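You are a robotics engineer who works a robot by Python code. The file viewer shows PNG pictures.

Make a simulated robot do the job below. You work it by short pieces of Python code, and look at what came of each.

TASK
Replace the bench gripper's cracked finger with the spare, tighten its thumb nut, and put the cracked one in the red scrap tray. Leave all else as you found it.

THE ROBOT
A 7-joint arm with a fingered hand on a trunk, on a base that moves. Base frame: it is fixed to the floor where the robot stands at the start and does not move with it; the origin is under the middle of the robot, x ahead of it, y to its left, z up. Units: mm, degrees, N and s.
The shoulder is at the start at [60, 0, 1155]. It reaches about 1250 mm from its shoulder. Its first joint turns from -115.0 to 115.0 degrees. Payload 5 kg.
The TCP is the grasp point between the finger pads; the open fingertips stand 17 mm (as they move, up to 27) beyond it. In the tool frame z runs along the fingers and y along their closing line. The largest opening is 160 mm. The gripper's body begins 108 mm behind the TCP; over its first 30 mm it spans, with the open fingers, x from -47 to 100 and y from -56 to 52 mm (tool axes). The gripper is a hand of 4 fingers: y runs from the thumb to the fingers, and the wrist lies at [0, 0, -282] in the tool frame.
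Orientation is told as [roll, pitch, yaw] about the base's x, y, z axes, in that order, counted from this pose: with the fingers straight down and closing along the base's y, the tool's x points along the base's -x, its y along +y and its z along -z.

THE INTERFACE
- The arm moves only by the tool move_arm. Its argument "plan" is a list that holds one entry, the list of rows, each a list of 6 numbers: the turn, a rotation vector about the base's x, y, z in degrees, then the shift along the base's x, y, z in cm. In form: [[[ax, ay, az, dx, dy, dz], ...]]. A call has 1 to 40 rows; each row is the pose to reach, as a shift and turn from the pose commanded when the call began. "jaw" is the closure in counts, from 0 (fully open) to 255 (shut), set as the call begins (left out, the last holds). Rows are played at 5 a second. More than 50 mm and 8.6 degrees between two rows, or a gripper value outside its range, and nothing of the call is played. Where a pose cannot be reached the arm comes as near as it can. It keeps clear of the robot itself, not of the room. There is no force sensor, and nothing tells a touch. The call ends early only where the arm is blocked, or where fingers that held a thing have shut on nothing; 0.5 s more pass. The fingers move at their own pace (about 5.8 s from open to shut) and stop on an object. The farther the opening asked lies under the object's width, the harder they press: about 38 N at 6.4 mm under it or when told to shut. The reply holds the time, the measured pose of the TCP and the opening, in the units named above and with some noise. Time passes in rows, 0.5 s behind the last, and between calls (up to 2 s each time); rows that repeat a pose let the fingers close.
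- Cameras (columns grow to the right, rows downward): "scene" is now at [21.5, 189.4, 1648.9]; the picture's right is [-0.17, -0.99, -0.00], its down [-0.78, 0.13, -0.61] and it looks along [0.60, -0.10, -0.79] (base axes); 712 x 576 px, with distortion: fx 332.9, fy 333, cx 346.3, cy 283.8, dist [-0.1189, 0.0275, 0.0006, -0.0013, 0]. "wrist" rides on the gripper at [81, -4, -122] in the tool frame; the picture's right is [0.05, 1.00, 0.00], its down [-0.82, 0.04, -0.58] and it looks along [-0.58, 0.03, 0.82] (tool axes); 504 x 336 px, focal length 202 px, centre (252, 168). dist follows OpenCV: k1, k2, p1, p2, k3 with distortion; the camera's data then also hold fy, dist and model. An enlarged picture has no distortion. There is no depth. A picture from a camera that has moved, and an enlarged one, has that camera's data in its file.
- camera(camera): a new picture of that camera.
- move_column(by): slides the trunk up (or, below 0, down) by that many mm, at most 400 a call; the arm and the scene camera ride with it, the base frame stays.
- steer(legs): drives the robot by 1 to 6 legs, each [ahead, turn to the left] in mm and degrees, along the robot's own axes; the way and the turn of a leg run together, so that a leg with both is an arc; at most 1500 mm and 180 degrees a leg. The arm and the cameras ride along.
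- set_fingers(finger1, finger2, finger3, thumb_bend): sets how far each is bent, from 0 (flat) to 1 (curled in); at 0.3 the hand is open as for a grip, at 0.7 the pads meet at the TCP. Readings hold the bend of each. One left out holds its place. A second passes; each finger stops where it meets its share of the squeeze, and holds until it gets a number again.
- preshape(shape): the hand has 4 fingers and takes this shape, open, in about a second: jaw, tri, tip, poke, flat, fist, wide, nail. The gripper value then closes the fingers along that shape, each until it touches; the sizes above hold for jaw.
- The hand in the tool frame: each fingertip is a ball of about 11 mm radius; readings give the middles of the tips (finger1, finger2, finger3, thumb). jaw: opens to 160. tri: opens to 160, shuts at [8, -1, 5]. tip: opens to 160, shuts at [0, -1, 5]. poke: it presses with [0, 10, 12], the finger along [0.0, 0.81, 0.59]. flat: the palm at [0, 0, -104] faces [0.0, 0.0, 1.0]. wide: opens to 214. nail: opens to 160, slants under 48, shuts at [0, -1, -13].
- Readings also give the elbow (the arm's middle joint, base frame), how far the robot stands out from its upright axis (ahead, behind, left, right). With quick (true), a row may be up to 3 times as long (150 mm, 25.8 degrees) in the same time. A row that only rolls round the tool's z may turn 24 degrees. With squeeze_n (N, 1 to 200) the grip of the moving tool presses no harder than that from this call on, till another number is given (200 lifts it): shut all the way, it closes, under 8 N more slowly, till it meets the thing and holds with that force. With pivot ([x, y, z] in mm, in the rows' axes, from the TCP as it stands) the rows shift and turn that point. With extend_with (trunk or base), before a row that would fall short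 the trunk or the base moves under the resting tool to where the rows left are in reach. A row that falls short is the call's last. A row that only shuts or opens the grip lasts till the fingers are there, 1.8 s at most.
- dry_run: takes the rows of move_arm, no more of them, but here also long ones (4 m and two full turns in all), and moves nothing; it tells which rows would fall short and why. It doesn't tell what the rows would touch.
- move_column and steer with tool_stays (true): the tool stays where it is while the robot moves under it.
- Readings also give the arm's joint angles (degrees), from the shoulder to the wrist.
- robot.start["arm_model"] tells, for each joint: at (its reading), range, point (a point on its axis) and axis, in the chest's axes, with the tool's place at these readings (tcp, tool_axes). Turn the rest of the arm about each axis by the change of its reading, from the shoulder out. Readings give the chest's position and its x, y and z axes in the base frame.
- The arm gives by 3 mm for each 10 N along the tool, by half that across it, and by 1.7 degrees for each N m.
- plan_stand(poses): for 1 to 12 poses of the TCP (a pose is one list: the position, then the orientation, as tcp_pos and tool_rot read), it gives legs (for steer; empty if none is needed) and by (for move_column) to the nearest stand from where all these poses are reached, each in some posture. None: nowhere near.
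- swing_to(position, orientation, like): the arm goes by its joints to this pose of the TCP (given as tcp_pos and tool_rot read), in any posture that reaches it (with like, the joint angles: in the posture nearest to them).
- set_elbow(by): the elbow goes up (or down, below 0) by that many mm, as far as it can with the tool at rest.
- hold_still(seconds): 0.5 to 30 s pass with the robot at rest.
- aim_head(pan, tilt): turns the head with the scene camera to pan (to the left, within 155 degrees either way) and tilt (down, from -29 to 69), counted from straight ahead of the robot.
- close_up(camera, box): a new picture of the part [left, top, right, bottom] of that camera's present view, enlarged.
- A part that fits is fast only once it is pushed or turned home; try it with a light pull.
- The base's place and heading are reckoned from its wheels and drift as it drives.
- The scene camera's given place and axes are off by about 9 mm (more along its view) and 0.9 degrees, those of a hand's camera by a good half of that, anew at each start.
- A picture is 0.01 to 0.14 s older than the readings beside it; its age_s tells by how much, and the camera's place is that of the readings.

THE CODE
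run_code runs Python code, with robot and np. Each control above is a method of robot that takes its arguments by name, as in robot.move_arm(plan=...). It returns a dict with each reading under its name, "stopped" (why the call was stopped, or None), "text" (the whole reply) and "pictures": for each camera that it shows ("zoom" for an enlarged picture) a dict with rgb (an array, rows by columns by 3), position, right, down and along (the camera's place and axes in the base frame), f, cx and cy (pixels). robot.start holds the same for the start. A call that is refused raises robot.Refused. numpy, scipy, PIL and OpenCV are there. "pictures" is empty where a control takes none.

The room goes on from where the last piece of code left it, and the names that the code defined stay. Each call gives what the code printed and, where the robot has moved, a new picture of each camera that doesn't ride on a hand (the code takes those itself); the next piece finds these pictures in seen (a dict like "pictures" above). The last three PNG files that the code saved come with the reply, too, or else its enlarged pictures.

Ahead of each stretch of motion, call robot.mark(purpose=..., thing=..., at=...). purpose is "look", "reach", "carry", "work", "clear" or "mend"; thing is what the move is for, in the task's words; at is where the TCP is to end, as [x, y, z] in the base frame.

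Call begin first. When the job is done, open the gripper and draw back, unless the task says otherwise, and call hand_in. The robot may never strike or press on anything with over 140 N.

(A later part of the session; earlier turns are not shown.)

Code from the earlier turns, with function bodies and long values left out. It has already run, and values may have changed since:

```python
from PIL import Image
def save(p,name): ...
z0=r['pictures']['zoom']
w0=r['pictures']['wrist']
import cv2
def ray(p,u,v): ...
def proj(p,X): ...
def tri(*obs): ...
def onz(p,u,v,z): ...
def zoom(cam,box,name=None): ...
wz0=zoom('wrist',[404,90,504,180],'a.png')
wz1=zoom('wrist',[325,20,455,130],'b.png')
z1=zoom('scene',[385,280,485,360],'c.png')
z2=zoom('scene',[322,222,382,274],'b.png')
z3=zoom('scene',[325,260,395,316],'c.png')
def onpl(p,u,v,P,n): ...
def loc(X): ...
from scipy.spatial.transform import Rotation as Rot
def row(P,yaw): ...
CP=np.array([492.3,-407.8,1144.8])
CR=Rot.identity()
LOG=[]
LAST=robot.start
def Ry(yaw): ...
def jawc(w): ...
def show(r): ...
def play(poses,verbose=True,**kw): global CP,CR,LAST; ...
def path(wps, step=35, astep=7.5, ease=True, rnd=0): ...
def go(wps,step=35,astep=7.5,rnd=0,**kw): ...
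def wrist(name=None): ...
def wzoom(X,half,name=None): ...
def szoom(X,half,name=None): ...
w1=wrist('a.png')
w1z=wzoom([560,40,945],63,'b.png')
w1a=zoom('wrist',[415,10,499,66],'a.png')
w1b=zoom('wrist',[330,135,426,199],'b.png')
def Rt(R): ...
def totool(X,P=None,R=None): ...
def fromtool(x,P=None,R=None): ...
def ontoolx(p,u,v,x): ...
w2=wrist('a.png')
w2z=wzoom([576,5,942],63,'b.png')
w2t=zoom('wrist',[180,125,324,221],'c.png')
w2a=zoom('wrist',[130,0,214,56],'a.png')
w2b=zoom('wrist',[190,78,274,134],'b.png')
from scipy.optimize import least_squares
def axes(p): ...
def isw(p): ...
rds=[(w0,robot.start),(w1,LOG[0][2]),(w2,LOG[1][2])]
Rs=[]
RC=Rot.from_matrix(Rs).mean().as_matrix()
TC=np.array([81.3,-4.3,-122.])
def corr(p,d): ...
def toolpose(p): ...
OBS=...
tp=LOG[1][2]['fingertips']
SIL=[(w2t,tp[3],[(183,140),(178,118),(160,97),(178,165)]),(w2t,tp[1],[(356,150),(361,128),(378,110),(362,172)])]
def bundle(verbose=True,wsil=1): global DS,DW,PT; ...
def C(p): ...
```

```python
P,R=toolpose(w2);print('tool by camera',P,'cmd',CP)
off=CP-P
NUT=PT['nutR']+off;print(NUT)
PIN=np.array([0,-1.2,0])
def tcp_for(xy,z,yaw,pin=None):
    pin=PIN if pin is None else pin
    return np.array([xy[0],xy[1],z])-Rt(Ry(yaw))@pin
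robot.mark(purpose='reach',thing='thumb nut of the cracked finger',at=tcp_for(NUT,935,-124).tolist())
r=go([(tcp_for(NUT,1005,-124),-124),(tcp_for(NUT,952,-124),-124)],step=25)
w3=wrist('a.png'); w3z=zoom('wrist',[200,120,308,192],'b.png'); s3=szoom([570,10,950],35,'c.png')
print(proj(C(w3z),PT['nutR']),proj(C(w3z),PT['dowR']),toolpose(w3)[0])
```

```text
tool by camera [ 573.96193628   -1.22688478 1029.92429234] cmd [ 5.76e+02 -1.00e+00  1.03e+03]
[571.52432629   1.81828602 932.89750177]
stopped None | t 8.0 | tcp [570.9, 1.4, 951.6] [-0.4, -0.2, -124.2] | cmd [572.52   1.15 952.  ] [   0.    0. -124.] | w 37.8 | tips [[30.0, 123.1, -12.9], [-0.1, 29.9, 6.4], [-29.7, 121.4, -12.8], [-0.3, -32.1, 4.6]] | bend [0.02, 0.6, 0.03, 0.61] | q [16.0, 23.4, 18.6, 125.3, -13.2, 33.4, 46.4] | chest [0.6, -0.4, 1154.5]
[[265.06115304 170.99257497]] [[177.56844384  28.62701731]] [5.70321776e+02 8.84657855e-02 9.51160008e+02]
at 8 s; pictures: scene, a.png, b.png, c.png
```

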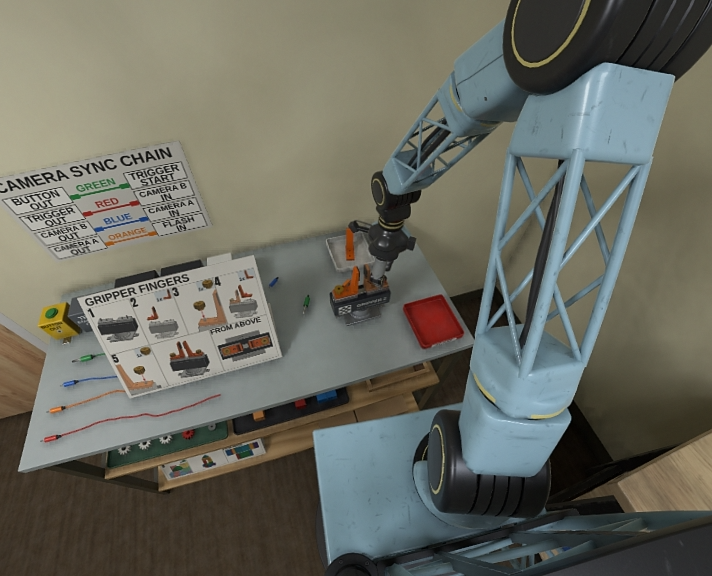

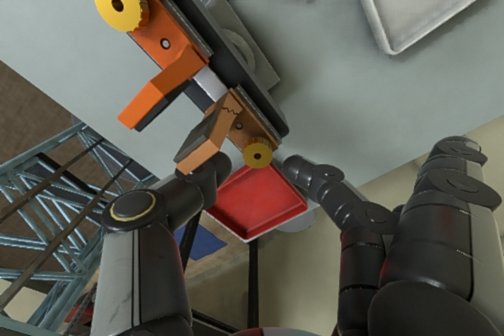

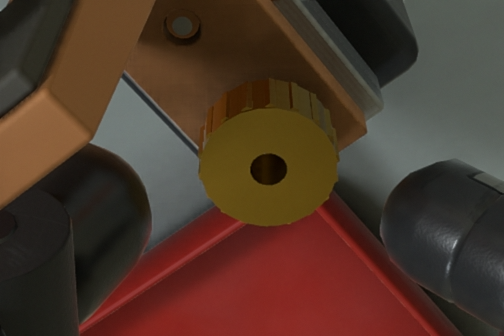

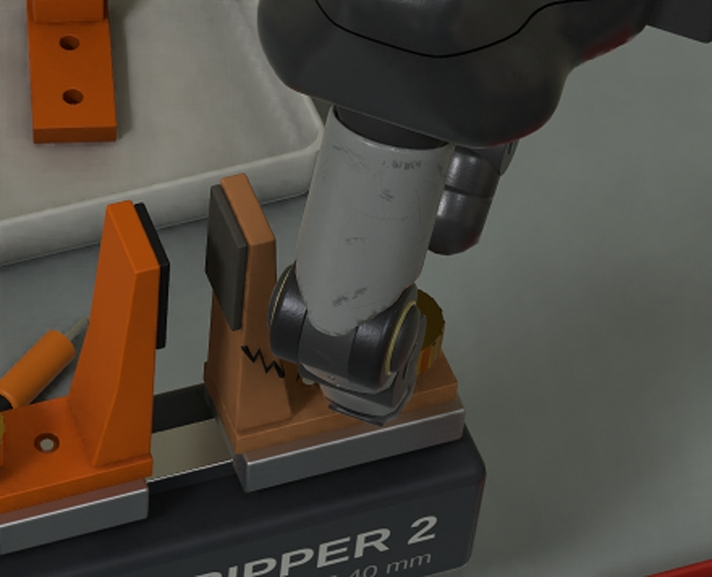

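```python
OBS['nutR'].append((w3z,268.5,169));OBS['dowR'].append((w3z,182.5,26.5));OBS['topBF'].append((w3z,91,141));OBS['nutL'].append((w3,117.5,4.5));OBS['dowL'].append((w3,165,44))
bundle(False);print(PT['nutR'],PT['dowR'],PT['topBF'])
P,R=toolpose(w3);off=CP-P;NUT=onz(C(w3z),268.5,169,PT['nutR'][2])+off;print(NUT,off)
robot.mark(purpose='reach',thing='thumb nut of the cracked finger',at=tcp_for(NUT,NUT[2]+1.5,-124).tolist())
r=go([(tcp_for(NUT,NUT[2]+1.5,-124),-124)],step=10)
w4=zoom('wrist',[200,135,308,207],'a.png')
r=play([(CP,CR)],jaw=255,squeeze_n=30)
w5=zoom('wrist',[200,135,308,207],'b.png'); s5=szoom([570,10,950],35,'c.png')
```

```text
DW [-5.58 -3.87 -5.1   0.74  0.05 -0.02] [0.55 0.88 1.62 0.18 0.12 0.18] DS [-3.48  0.95 -3.38 -0.07 -0.11 -0.35] sd first pt [0.47 0.61 1.55]
[569.77234032   1.73286874 932.89151972] [566.28328255  26.27621724 915.22651186] [575.0078705   46.81145785 995.19666391]
[572.29739504   2.75878875 933.7399915 ] [2.19739504 1.05878875 0.8399915 ]
stopped None | t 8.7 | tcp [571.8, 1.7, 934.3] [-0.4, -0.3, -124.2] | cmd [573.29   2.09 935.24] [   0.    0. -124.] | w 37.8 | tips [[30.0, 123.1, -12.9], [-0.1, 29.9, 6.4], [-29.7, 121.4, -12.8], [-0.3, -32.1, 4.6]] | bend [0.02, 0.6, 0.03, 0.61] | q [15.0, 25.2, 17.6, 125.5, -14.2, 31.5, 47.3] | chest [0.8, -0.3, 1154.5]
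stopped None | t 11.2 | tcp [572.0, 1.7, 934.2] [-0.3, -0.3, -124.2] | cmd [573.29   2.09 935.24] [   0.    0. -124.] | w 19.4 | tips [[30.3, 102.8, 1.9], [0.6, 19.0, 6.2], [-29.4, 96.9, 3.5], [0.5, -21.3, 2.5]] | bend [0.21, 0.66, 0.25, 0.65] | q [14.8, 25.2, 17.5, 125.6, -14.2, 31.4, 47.5] | chest [0.7, -0.3, 1154.5]
at 11 s; pictures: scene, a.png, b.png, c.png
```

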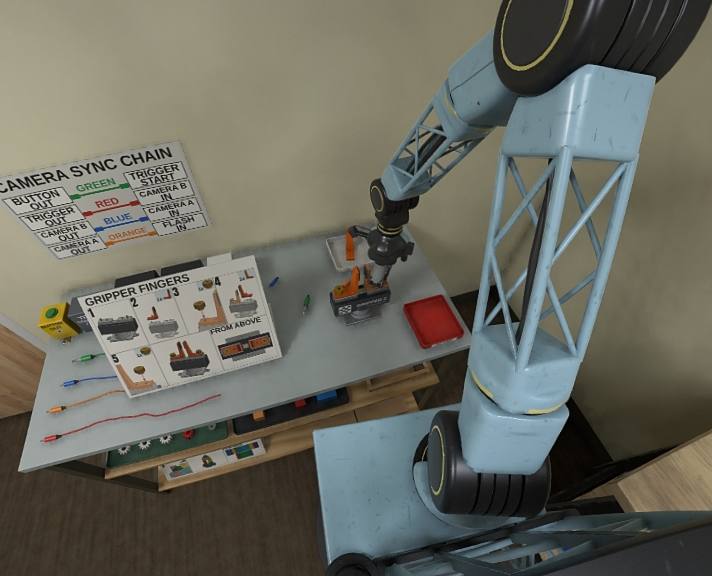

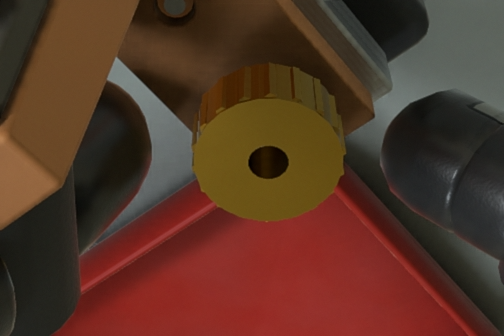

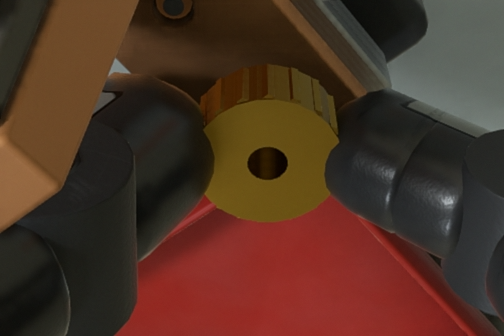

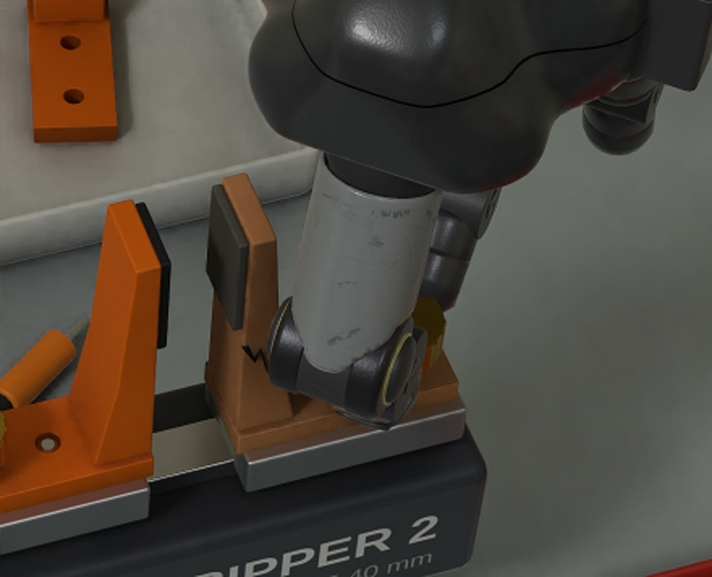

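```python
w6=wrist('a.png'); w6z=zoom('wrist',[215,140,299,196],'b.png'); s6=szoom([590,0,990],60,'c.png'); print(LAST['text'])
```

```text
t: 11.2
tcp_pos: [572.0, 1.7, 934.2]
tool_rot: [-0.3, -0.3, -124.2]
grip_width: 19.4
shape: tip
bend: [0.21, 0.66, 0.25, 0.65]
fingertips: [[30.3, 102.8, 1.9], [0.6, 19.0, 6.2], [-29.4, 96.9, 3.5], [0.5, -21.3, 2.5]]
joint angles: [14.8, 25.2, 17.5, 125.6, -14.2, 31.4, 47.5]
elbow: [305.1, -52.6, 1591.9]
joints allow a turn about the tool's z of: [200.0, -270.0]
trunk travel left (down, up): [-510.0, 480.0]
robot x, y, heading: [3.3, 2.5, 0.0]
stands out: [690.0, 310.0, 350.0, 350.0]
chest position: [0.7, -0.3, 1154.5]
chest axes: [[1.0, 0.0, -0.0001], [0.0, 1.0, -0.0001], [0.0001, 0.0001, 1.0]]
head pan, tilt: [-9.5, 52.3]
at 11 s; pictures: a.png, b.png, c.png
```

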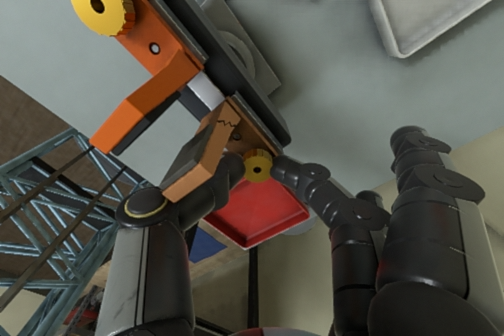

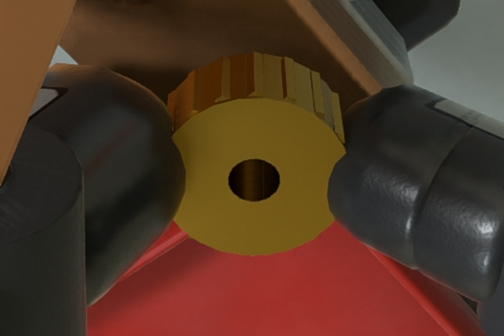

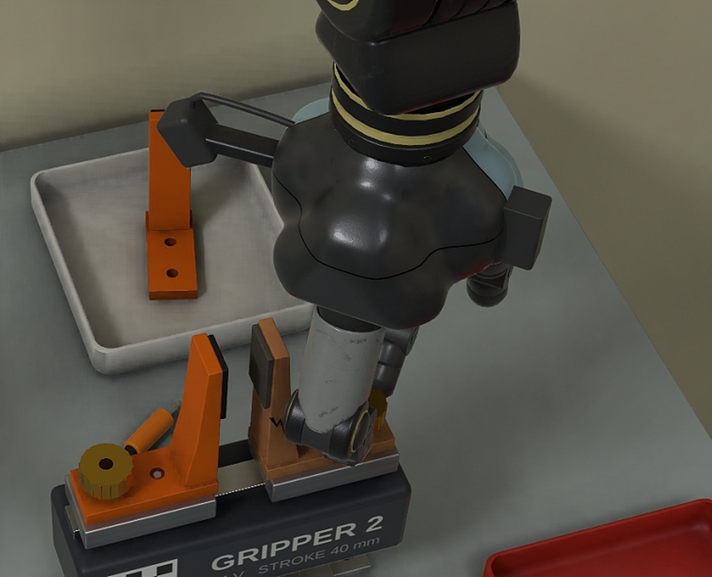

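```python
ZG=CP[2]
def stroke(y0,y1,z0,z1,n):
    return [(tcp_for(NUT,z0+(z1-z0)*f,y0+(y1-y0)*f),y0+(y1-y0)*f) for f in np.arange(1,n+1)/n]
robot.mark(purpose='work',thing='thumb nut (unscrew)',at=tcp_for(NUT,ZG,-44).tolist())
r=play(stroke(-124,-44,ZG,ZG+.3,10))
w7=wrist('a.png'); w7z=zoom('wrist',[215,140,299,196],'b.png'); s7=szoom([570,10,950],35,'c.png')
```

```text
stopped None | t 13.6 | tcp [572.4, 2.1, 935.0] [0.1, -0.1, -44.0] | cmd [573.13   3.62 935.54] [  0.   0. -44.] | w 19.4 | tips [[29.1, 94.8, 4.9], [0.6, 19.0, 6.2], [-30.4, 94.3, 4.7], [0.5, -21.3, 2.5]] | bend [0.27, 0.66, 0.27, 0.65] | q [31.2, 29.0, 37.3, 125.8, -31.5, 34.4, -16.8] | chest [0.0, -0.3, 1154.7]
at 14 s; pictures: scene, a.png, b.png, c.png
```

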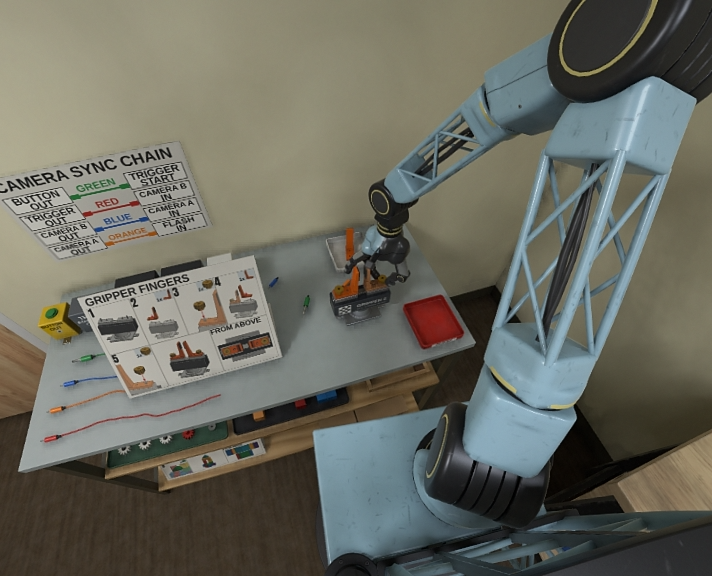

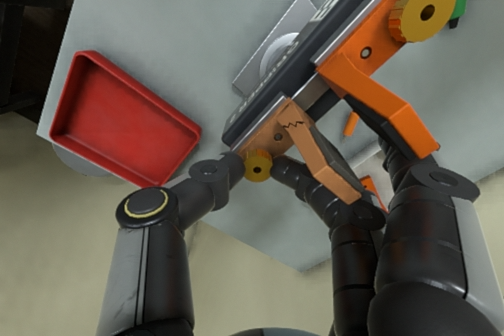

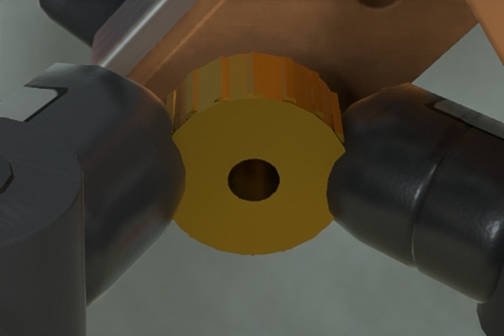

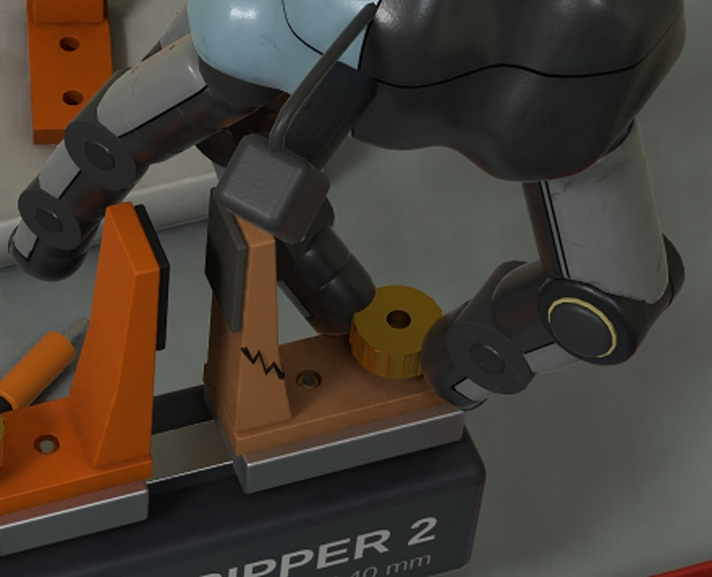

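```python
def darkcen(p,uv,rad):
    g=np.asarray(p['rgb']).astype(float)[...,:2].sum(2);g=cv2.GaussianBlur(g,(0,0),.8)
    u,v=uv
    for it in range(3):
        Y,X=np.mgrid[:g.shape[0],:g.shape[1]];d=np.hypot(X-u,Y-v)
        bg=np.median(g[(d>rad*.85)&(d<rad)]);w=np.clip((bg*.9-g)/(bg*.2),0,1)*(d<rad)
        u,v=(w*X).sum()/w.sum(),(w*Y).sum()/w.sum()
    return np.array([u,v])
def nuth(name=None,n=3,p0=None,h0=0):
    out=[]
    for i in range(n):
        p=p0 if p0 is not None else zoom('scene',[325,260,395,316],name);q=C(p)
        L=darkcen(p,proj(q,PT['nutL'])[0],22);Rr=darkcen(p,proj(q,PT['nutR']+[0,0,h0])[0],22)
        e=(Rr-proj(q,PT['nutR'])[0])-(L-proj(q,PT['nutL'])[0]);J=proj(q,PT['nutR']+[0,0,1])[0]-proj(q,PT['nutR'])[0]
        out.append([e@J/(J@J),(e[0]*J[1]-e[1]*J[0])/np.linalg.norm(J)/3.6])
    return np.mean(out,0).round(2)
print('start',nuth(p0=z3,n=1),'now',nuth('a.png'),nuth())
A=np.asarray(w6z['rgb'])[40:270,150:360];B=np.asarray(w7z['rgb'])[40:270,150:360]
Image.fromarray(cv2.resize(np.clip(np.hstack([A,B])*1.6,0,255).astype('uint8'),None,fx=3,fy=3,interpolation=cv2.INTER_CUBIC)).save('b.png')
```

```text
start [-0.17  0.17] now [0.02 0.22] [0.02 0.22]
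at 14 s; pictures: a.png, b.png
```

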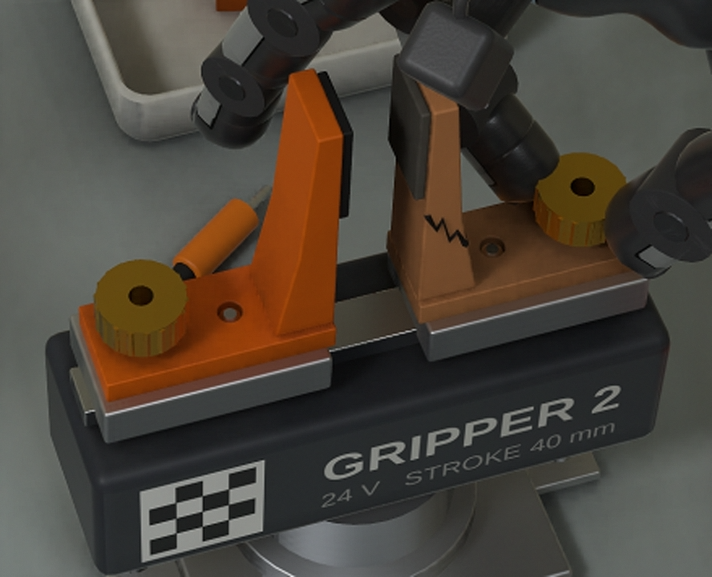

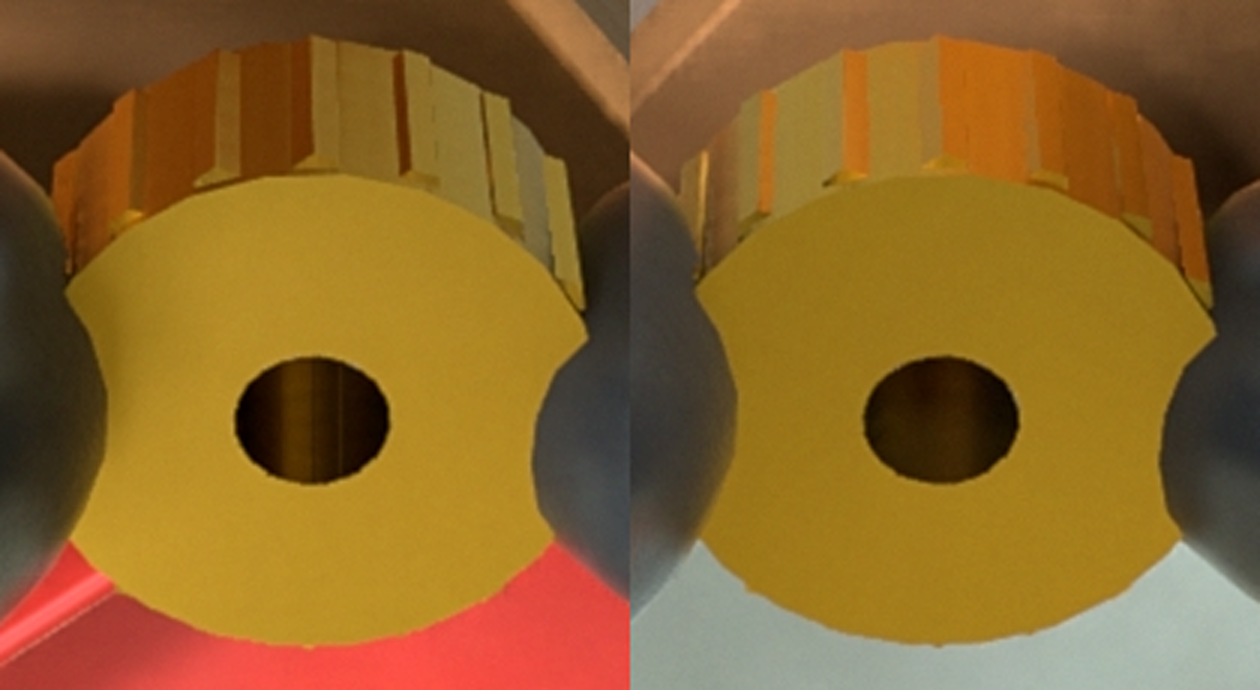

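```python
for p,uv,n in [(w2b,(376,241.5),'nutR'),(w2a,(213.5,90),'nutL')]:
    zs=np.arange(915,933,.1);e=[np.linalg.norm(proj(C(p),[*PT[n][:2],z])[0]-uv) for z in zs];print('stud top',zs[np.argmin(e)],min(e))
YA,YB=-125.,-43.
H=0.2; NS=1; HIST=[]
def unscrew_cycle(pull=0.6):
    global H,NS
    z=ZG+H
    robot.mark(purpose='work',thing='thumb nut (unscrew)',at=tcp_for(NUT,z,YB).tolist())
    y0=CR.as_euler('xyz',degrees=True)[2]
    r=play([(CP.copy(),CR)]+stroke(y0,YA,CP[2],z,4),jaw=jawc(33),verbose=False)
    if r['stopped']: return False
    t0=r['t'];w0_=r['grip_width']
    r=play([(CP.copy(),CR)]+stroke(YA,YB,z,z+.23+pull,4),jaw=jawc(19),squeeze_n=15,verbose=False)
    h=nuth(n=1,h0=H);NS+=1;dh=h[0]+.17-H;H=h[0]+.17
    HIST.append((NS,H));print(NS,'t',t0,r['t'],'H',round(H,2),'dh',round(dh,2),'lat',h[1],'w',w0_,r['grip_width'],r['bend'],r['tcp_pos'],r['tool_rot'],r['joint angles'])
    return (not r['stopped']) and 0.05<dh<0.6
for i in range(2):
    if not unscrew_cycle(): break
zoom('wrist',[215,140,299,196],'b.png'); nuth('a.png',1)
```

```text
stud top 923.900000000002 0.9840323757075226
stud top 924.4000000000021 2.1556214102599967
2 t 16.3 18.6 H 0.49 dh 0.29 lat 0.18 w 35.8 22.6 [0.24, 0.66, 0.25, 0.64] [573.3, 1.8, 938.5] [-0.2, 0.0, -42.5] [31.4, 28.9, 37.6, 125.7, -31.3, 34.9, -18.4]
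3 t 20.9 23.0 H 0.72 dh 0.23 lat 0.2 w 34.5 21.4 [0.19, 0.66, 0.23, 0.65] [572.7, 2.7, 936.2] [0.1, -0.3, -42.7] [31.8, 29.0, 38.1, 125.9, -32.0, 34.6, -17.5]
at 23 s; pictures: scene, b.png, a.png
```

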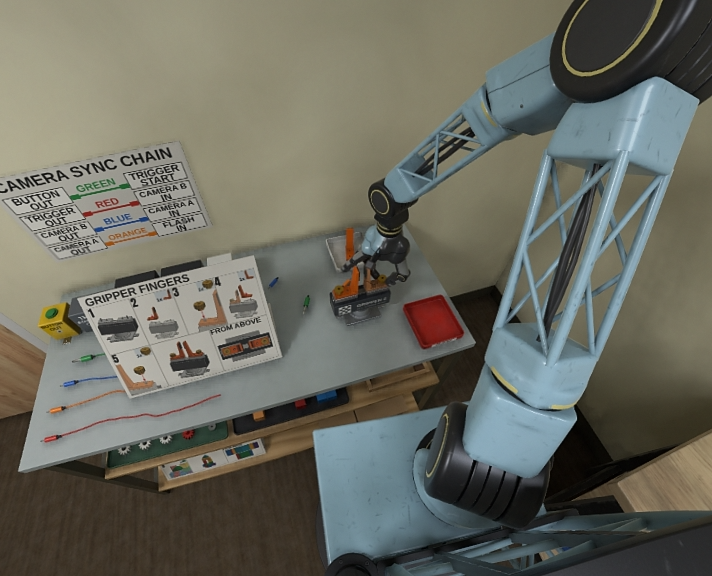

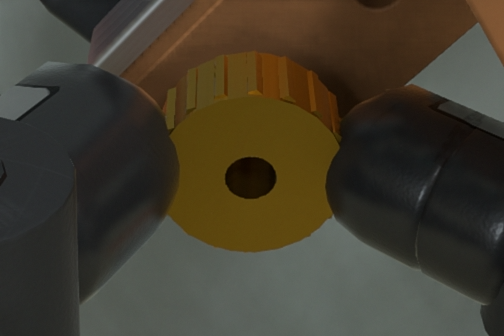

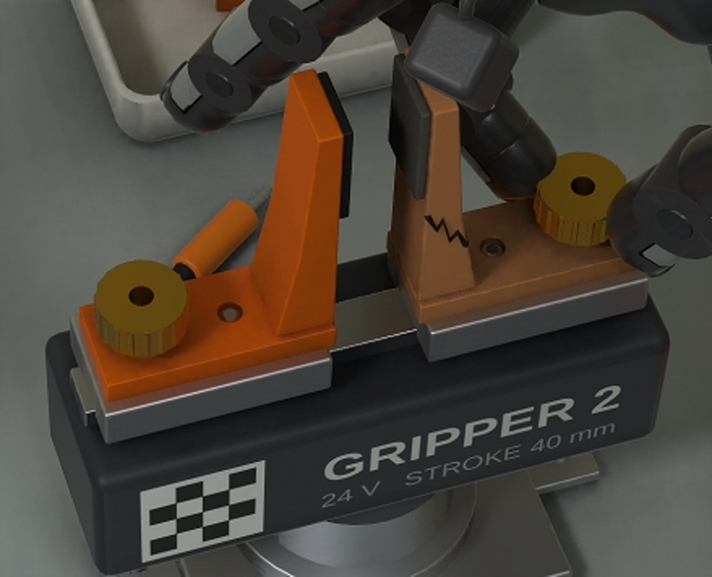

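```python
for c,R,r in LOG[-4:]: print(c.round(1),r['tcp_pos'],r['tool_rot'],r['joint angles'],r['chest position'],r['bend'])
def stroke(y0,y1,z0,z1,n):
    fs=[.13,.37,.64,.88,1.] if n in(4,5) else np.arange(1,n+1)/n
    return [(tcp_for(NUT,z0+(z1-z0)*f,y0+(y1-y0)*f),y0+(y1-y0)*f) for f in fs]
for i in range(5):
    if not unscrew_cycle(.8): break
zoom('wrist',[215,140,299,196],'b.png'); nuth('a.png',1)
```

```text
[573.3   2.1 935.4] [571.6, 1.4, 936.8] [-0.1, 0.1, -124.9] [14.8, 24.8, 17.4, 125.6, -13.7, 31.3, 47.9] [0.3, 0.1, 1154.9] [0.02, 0.62, 0.03, 0.61]
[573.1   3.6 936.3] [573.3, 1.8, 938.5] [-0.2, 0.0, -42.5] [31.4, 28.9, 37.6, 125.7, -31.3, 34.9, -18.4] [0.1, -0.2, 1155.7] [0.24, 0.66, 0.25, 0.64]
[573.3   2.1 935.7] [572.4, 2.0, 936.9] [-0.2, -0.2, -125.3] [13.9, 24.8, 16.3, 125.4, -13.1, 31.6, 47.6] [-0.3, 0.1, 1155.5] [0.02, 0.62, 0.01, 0.61]
[573.1   3.6 936.6] [572.7, 2.7, 936.2] [0.1, -0.3, -42.7] [31.8, 29.0, 38.1, 125.9, -32.0, 34.6, -17.5] [0.3, 0.8, 1155.3] [0.19, 0.66, 0.23, 0.65]
4 t 25.5 27.8 H 0.84 dh 0.12 lat 0.2 w 32.7 21.6 [0.26, 0.66, 0.18, 0.64] [573.0, 3.0, 936.9] [0.1, -0.2, -42.7] [31.4, 28.8, 37.5, 125.8, -31.5, 34.7, -18.0]
5 t 30.3 32.5 H 1.18 dh 0.34 lat 0.21 w 33.8 21.8 [0.23, 0.66, 0.25, 0.64] [572.6, 3.7, 935.6] [0.0, 0.3, -42.5] [32.5, 29.3, 38.8, 125.6, -31.9, 35.2, -17.9]
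6 t 35.0 37.3 H 1.34 dh 0.16 lat 0.21 w 34.5 22.2 [0.24, 0.66, 0.24, 0.65] [572.4, 2.7, 937.0] [-0.1, -0.1, -42.7] [31.5, 28.9, 37.7, 125.6, -31.4, 35.0, -18.1]
7 t 39.7 42.0 H 1.56 dh 0.22 lat 0.19 w 33.5 21.5 [0.22, 0.66, 0.27, 0.65] [571.5, 2.8, 937.9] [-0.1, -0.2, -42.4] [31.3, 28.7, 37.4, 125.7, -30.9, 34.6, -18.9]
8 t 44.8 47.1 H 1.77 dh 0.21 lat 0.19 w 33.9 22.4 [0.24, 0.66, 0.23, 0.64] [572.5, 2.3, 936.8] [0.0, 0.1, -42.7] [31.9, 29.0, 38.1, 125.6, -31.3, 35.1, -18.4]
at 47 s; pictures: scene, b.png, a.png
```

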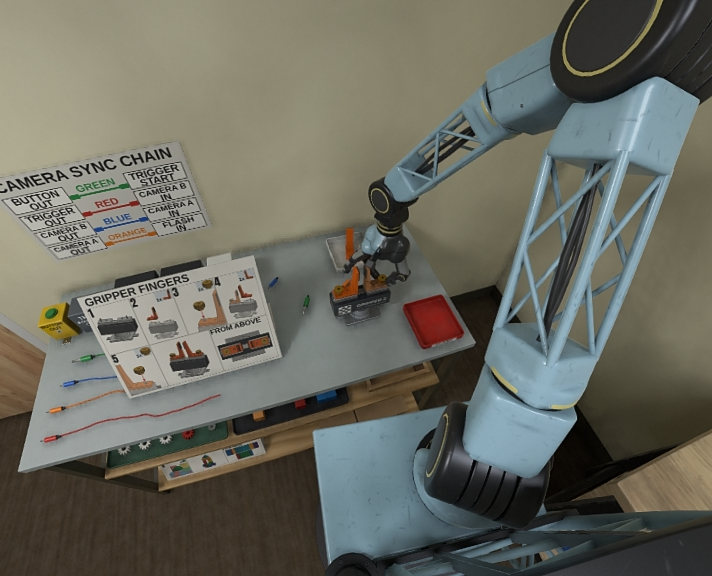

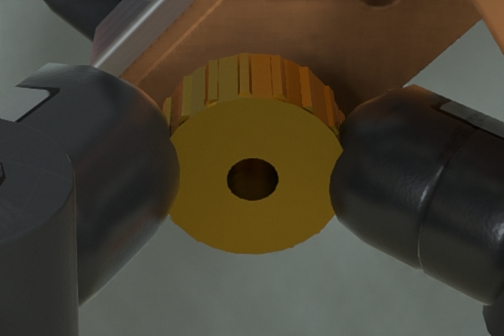

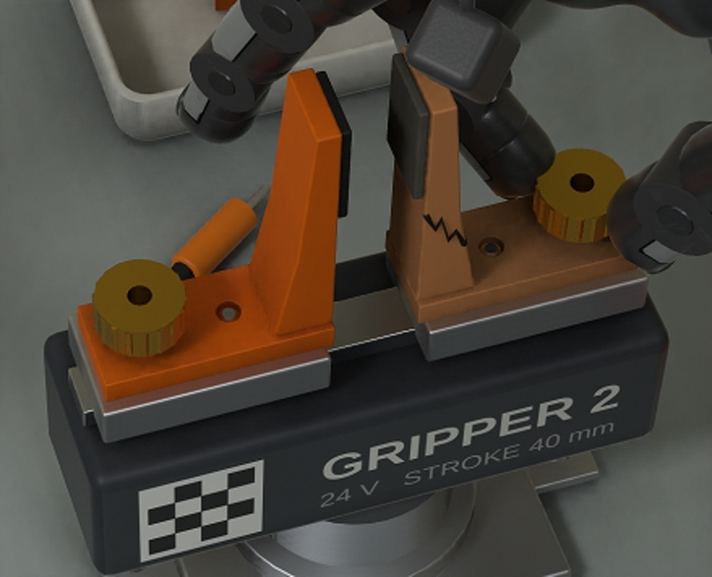

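```python
def unscrew_cycle(pull=1.3):
    global H,NS
    z=ZG+H-.4
    robot.mark(purpose='work',thing='thumb nut (unscrew)',at=tcp_for(NUT,z,YB).tolist())
    y0=CR.as_euler('xyz',degrees=True)[2]
    r=play([(CP.copy(),CR)]+stroke(y0,YA,CP[2],z,5),jaw=jawc(33),verbose=False)
    if r['stopped']: return False
    t0=r['t'];w0_=r['grip_width']
    r=play([(CP.copy(),CR)]+stroke(YA,YB,z,z+.23+pull,5),jaw=jawc(19),squeeze_n=15,verbose=False)
    h=nuth(n=1,h0=H);NS+=1;dh=h[0]+.17-H;H=h[0]+.17
    HIST.append((NS,H));print(NS,'t',t0,r['t'],'H',round(H,2),'dh',round(dh,2),'lat',h[1],'w',w0_,r['grip_width'],r['bend'],r['tcp_pos'],r['tool_rot'])
    return (not r['stopped']) and 0.03<dh<0.48 and abs(h[1]-.2)<.15
for i in range(10):
    if not unscrew_cycle(): break
zoom('wrist',[215,140,299,196],'b.png'); nuth('a.png',1,h0=H)
```

```text
9 t 49.7 51.9 H 1.97 dh 0.2 lat 0.2 w 34.0 22.9 [0.17, 0.66, 0.27, 0.64] [573.5, 2.1, 937.2] [-0.1, -0.4, -42.6]
10 t 54.4 56.8 H 2.18 dh 0.21 lat 0.22 w 34.5 21.1 [0.24, 0.66, 0.16, 0.65] [573.3, 1.3, 937.9] [0.0, -0.2, -42.8]
11 t 59.4 61.6 H 2.36 dh 0.18 lat 0.24 w 33.6 21.5 [0.26, 0.66, 0.26, 0.65] [571.6, 2.3, 936.8] [-0.1, -0.1, -42.4]
12 t 64.1 66.3 H 2.68 dh 0.32 lat 0.24 w 33.6 21.8 [0.23, 0.66, 0.23, 0.65] [572.0, 2.3, 937.8] [0.0, 0.0, -42.6]
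13 t 68.8 71.1 H 2.84 dh 0.16 lat 0.22 w 33.7 21.5 [0.27, 0.66, 0.26, 0.65] [572.9, 2.1, 938.1] [0.0, -0.4, -42.5]
14 t 73.6 75.9 H 3.08 dh 0.24 lat 0.23 w 33.9 21.7 [0.2, 0.66, 0.26, 0.65] [572.3, 3.8, 938.3] [-0.1, -0.2, -42.6]
15 t 78.3 80.6 H 3.36 dh 0.28 lat 0.22 w 33.7 22.0 [0.22, 0.66, 0.23, 0.65] [572.0, 3.3, 937.6] [-0.1, -0.1, -42.5]
16 t 83.1 85.6 H 3.6 dh 0.24 lat 0.2 w 34.1 22.3 [0.26, 0.66, 0.23, 0.64] [573.9, 2.6, 938.3] [-0.1, 0.0, -42.5]
17 t 88.1 90.4 H 3.72 dh 0.12 lat 0.23 w 33.7 21.2 [0.27, 0.66, 0.23, 0.64] [573.5, 2.8, 938.4] [-0.2, 0.0, -42.6]
18 t 92.9 95.2 H 4.07 dh 0.35 lat 0.21 w 34.7 22.1 [0.24, 0.66, 0.25, 0.64] [572.3, 2.5, 938.8] [0.1, -0.1, -42.5]
at 95 s; pictures: scene, b.png, a.png
```

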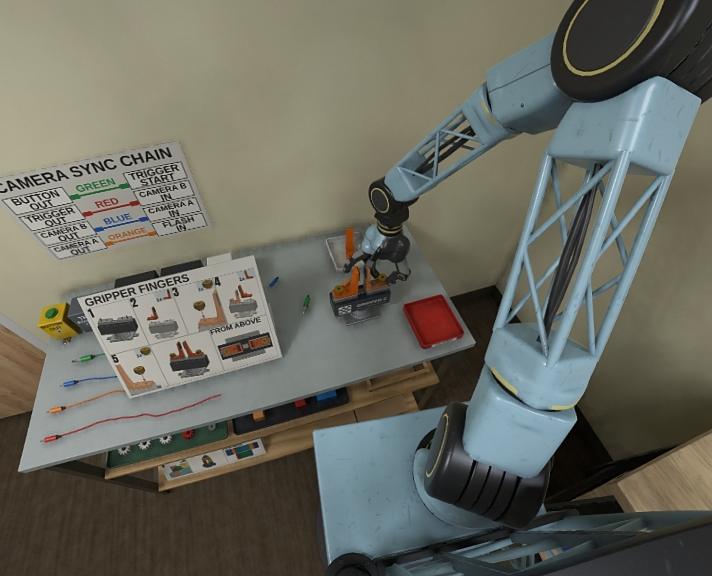

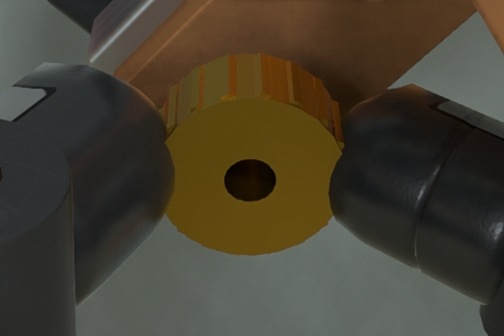

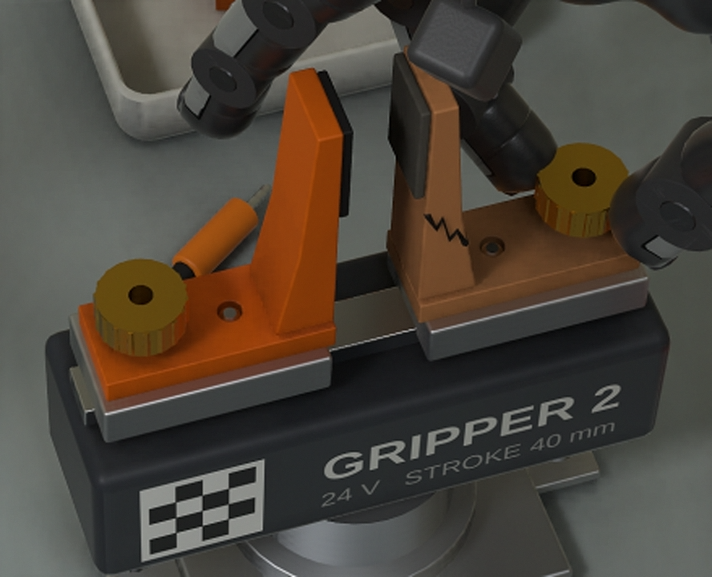

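```python
for i in range(10):
    if not unscrew_cycle(1.6): break
zoom('wrist',[215,140,299,196],'b.png'); nuth('a.png',1,h0=H)
```

```text
19 t 97.7 100.3 H 4.24 dh 0.17 lat 0.23 w 35.0 22.3 [0.27, 0.66, 0.26, 0.64] [572.5, 3.5, 940.0] [0.0, -0.2, -42.6]
20 t 102.8 105.3 H 4.44 dh 0.2 lat 0.21 w 31.0 18.8 [0.14, 0.65, 0.23, 0.65] [572.2, 4.5, 941.0] [-0.2, -0.1, -42.8]
21 t 108.0 110.3 H 4.65 dh 0.21 lat 0.21 w 33.5 22.1 [0.25, 0.66, 0.19, 0.65] [572.8, 2.3, 939.3] [-0.3, -0.4, -42.7]
22 t 112.8 115.3 H 4.89 dh 0.24 lat 0.23 w 34.0 20.7 [0.15, 0.66, 0.22, 0.65] [572.9, 2.1, 939.6] [0.0, -0.2, -43.0]
23 t 117.8 120.3 H 6.09 dh 1.2 lat 1.1 w 35.4 22.2 [0.27, 0.66, 0.27, 0.65] [572.3, 2.7, 941.6] [-0.2, -0.3, -42.7]
at 120 s; pictures: scene, b.png, a.png
```

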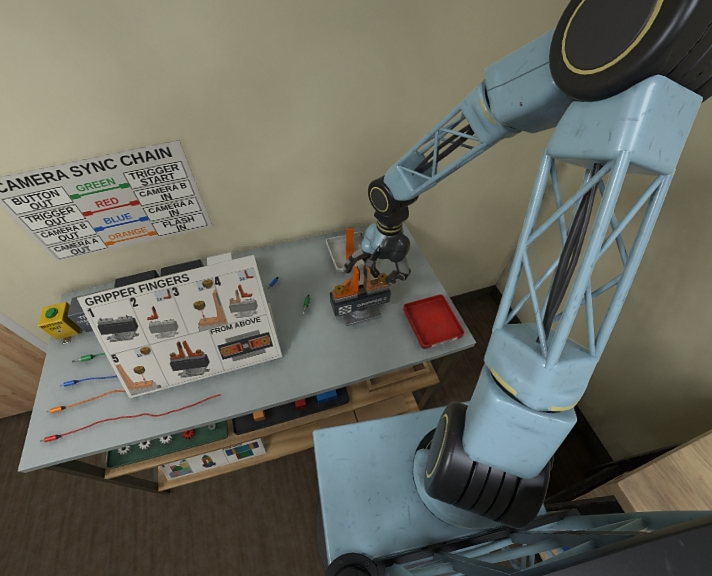

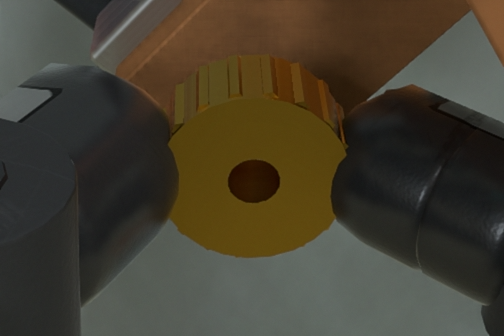

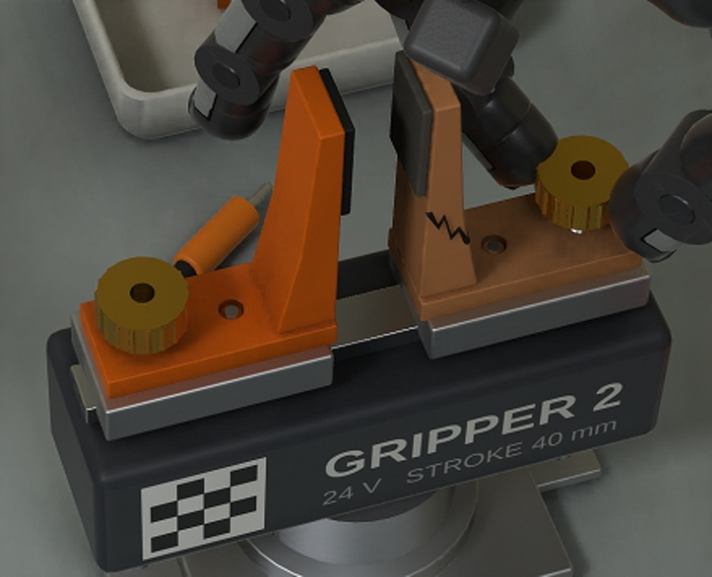

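```python
FREE=(CP.copy(),CR); print(FREE[0],nuth(n=1,h0=H))
wfree=zoom('wrist',[215,140,299,196])
SP=np.array([630.,-125.])
robot.mark(purpose='carry',thing='thumb nut',at=[630,-125,820])
p0=CP.copy()
poses=[(p0+[0,0,3],CR),(p0+[0,0,9],CR),(p0+[1,-4,16],CR),(p0+[6,-22,20],CR),(p0+[18,-52,18],CR),(p0+[35,-85,6],CR),(np.array([623,-110,922.]),CR),(np.array([629,-122,890.]),CR),(np.array([630,-125,860.]),CR),(np.array([630,-125,840.]),CR),(np.array([630,-125,832.]),CR)]
r=play(poses)
w8=wrist('a.png');w8z=zoom('wrist',[215,140,299,196],'b.png');s8=szoom([630,-125,820],35,'c.png')
```

```text
[573.11579307   3.63641319 941.5599915 ] [5.91 1.1 ]
stopped None | t 123.0 | tcp [628.3, -125.6, 832.2] [-0.1, 0.0, -43.0] | cmd [ 630. -125.  832.] [  0.   0. -43.] | w 22.2 | tips [[29.4, 94.3, 4.0], [-0.2, 18.9, 5.1], [-29.9, 94.0, 3.9], [0.2, -22.6, 3.1]] | bend [0.27, 0.66, 0.27, 0.65] | q [34.9, 43.1, 27.9, 115.8, -39.2, 30.6, -25.7] | chest [1.0, -0.1, 1154.8]
at 123 s; pictures: scene, a.png, b.png, c.png
```

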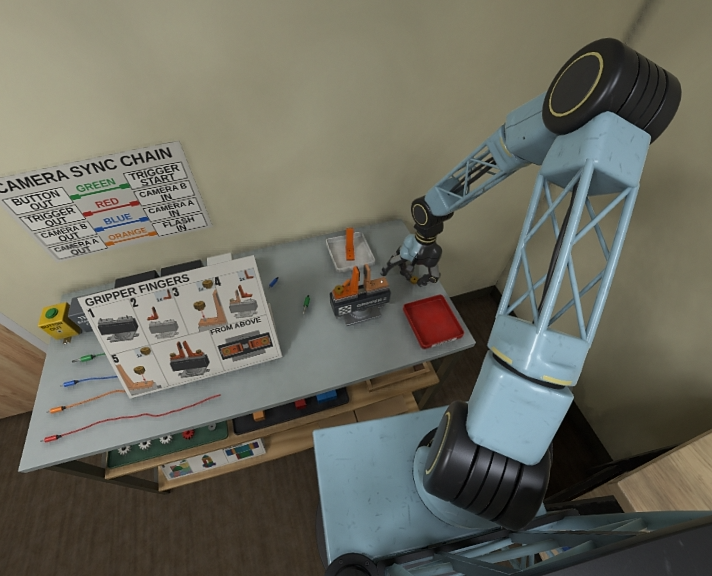

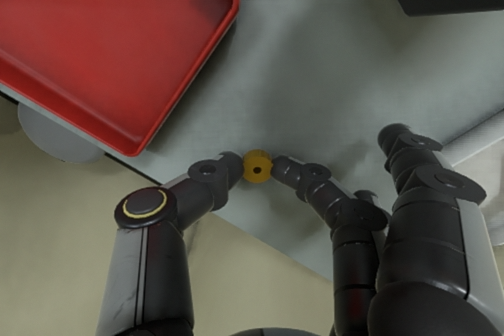

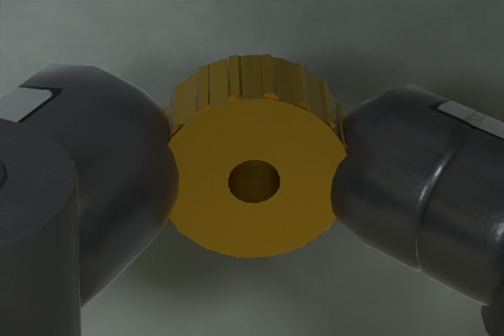

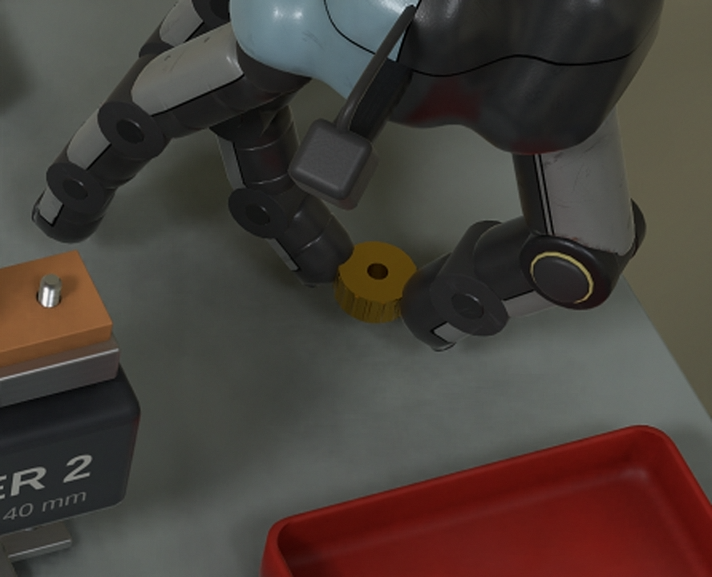

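```python
we=zoom('wrist',[205,195,349,291],'a.png')
for z in (795,800,805):
    A=onz(C(z1),642,446,z);B=onz(C(z1),372,0,z);d=(B-A)/np.linalg.norm(B-A);n=np.array([-d[1],d[0],0])
    print(z,[round((onz(C(w8),*uv,z)-A)@n,1) for uv in [(215,211),(332,278.5),(110,153)]],[round((onz(C(w1),*uv,z)-A)@n,1) for uv in [(167,33.5),(243,147)]],[round((onz(C(wz1),*uv,z)-A)@n,1) for uv in [(99,27),(63,335)]])
print(tri((C(s8),378,270),(C(w8z),254,181)),toolpose(w8)[0])
```

```text
795 [np.float64(0.3), np.float64(1.9), np.float64(-3.3)] [np.float64(-0.5), np.float64(-1.5)] [np.float64(3.7), np.float64(8.3)]
800 [np.float64(2.2), np.float64(3.7), np.float64(-1.2)] [np.float64(-1.8), np.float64(-2.7)] [np.float64(-1.0), np.float64(3.5)]
805 [np.float64(4.2), np.float64(5.6), np.float64(0.8)] [np.float64(-3.2), np.float64(-4.1)] [np.float64(-5.6), np.float64(-1.1)]
(array([ 625.1, -124.9,  834.5]), [1.0, 1.0]) [ 627.99950439 -125.93251006  832.14418612]
at 123 s; pictures: a.png
```

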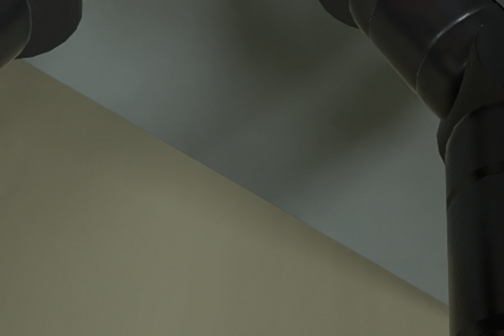

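```python
robot.mark(purpose='carry',thing='thumb nut',at=[630,-125,819])
r=play([([630,-125,z],CR) for z in (826,822,820,818.8)])
w9z=zoom('wrist',[215,140,299,196],'b.png');s9=szoom([630,-125,815],25,'c.png')
print(darkcen(w8z,(254,181),40),darkcen(w9z,(254,181),40),toolpose(w9z)[0])
```

```text
stopped None | t 124.1 | tcp [629.4, -125.0, 818.3] [-0.1, 0.0, -43.0] | cmd [ 630.  -125.   818.8] [  0.   0. -43.] | w 22.2 | tips [[29.4, 94.3, 4.0], [-0.2, 18.9, 5.1], [-29.9, 94.0, 3.9], [0.2, -22.6, 3.1]] | bend [0.27, 0.66, 0.27, 0.65] | q [33.9, 44.3, 26.7, 115.6, -40.0, 29.4, -24.9] | chest [1.2, -0.1, 1154.8]
[253.58686888 180.95367779] [253.61073302 180.91532486] [ 627.95902158 -124.17040584  817.21078414]
at 124 s; pictures: scene, b.png, c.png
```

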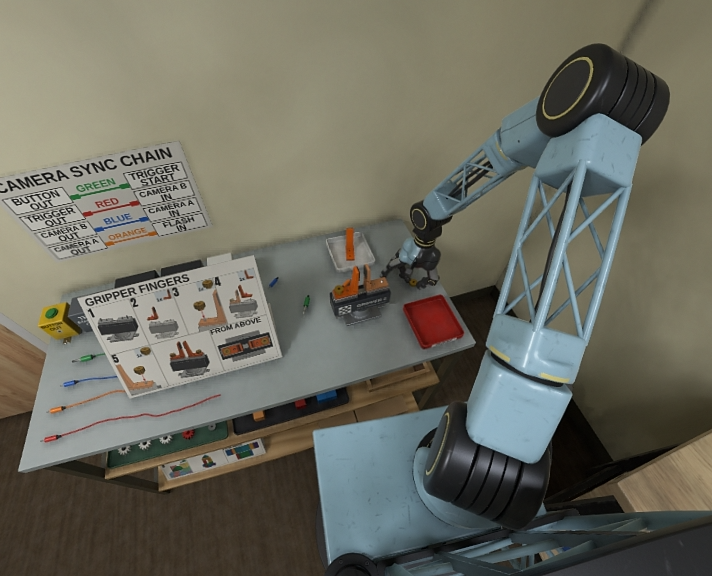

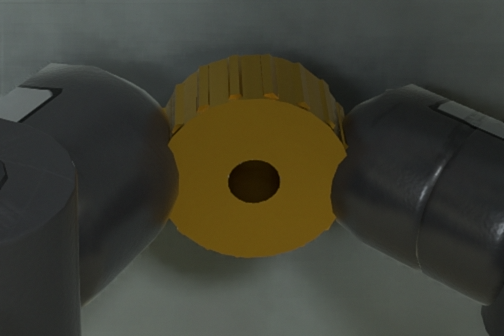

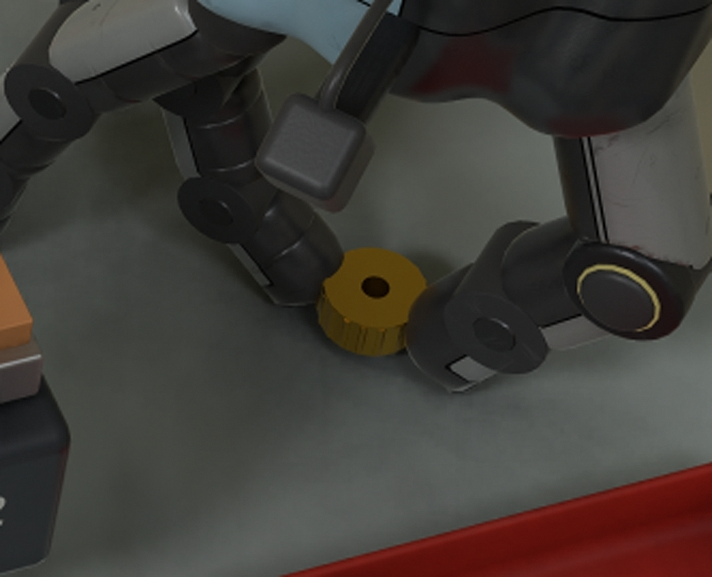

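```python
we1=zoom('wrist',[100,110,184,166])
r=play([([630,-125,816.8],CR)])
we2=zoom('wrist',[100,110,184,166],'a.png')
w10z=zoom('wrist',[215,140,299,196],'b.png');s10=szoom([630,-125,815],25,'c.png')
def gray(p): return cv2.cvtColor(np.asarray(p['rgb']).astype('uint8'),cv2.COLOR_RGB2GRAY).astype('float32')
def shift(p,q,box=None):
    A,B=gray(p),gray(q)
    if box: A=A[box[1]:box[3],box[0]:box[2]];B=B[box[1]:box[3],box[0]:box[2]]
    W=np.eye(2,3,dtype='float32');_,W=cv2.findTransformECC(A,B,W,cv2.MOTION_TRANSLATION,(3,200,1e-6),None,9);return W[:,2]
X=onz(C(we1),200,270,820);print(shift(we1,we2),'expected for 2 mm',proj(C(we1),X+[0,0,2])[0]-proj(C(we1),X)[0])
print(darkcen(w10z,(254,181),40),toolpose(w10z)[0],darkcen(s9,(376,287),22),darkcen(s10,(376,289),22))
```

```text
stopped None | t 124.6 | tcp [629.4, -125.2, 817.9] [-0.2, -0.1, -43.0] | cmd [ 630.  -125.   816.8] [  0.   0. -43.] | w 22.2 | tips [[29.4, 94.3, 4.0], [-0.2, 18.9, 5.1], [-29.9, 94.0, 3.9], [0.2, -22.6, 3.1]] | bend [0.27, 0.66, 0.27, 0.65] | q [33.8, 44.3, 26.6, 115.6, -40.1, 29.4, -24.9] | chest [1.0, -0.1, 1154.9]
[-0.80106205  0.1342594 ] expected for 2 mm [-8.44819956  8.92597073]
[253.69543319 181.66292117] [ 627.93780897 -124.32502     816.86641868] [375.07608167 286.94292732] [375.34188441 287.19987187]
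at 125 s; pictures: scene, a.png, b.png, c.png
```

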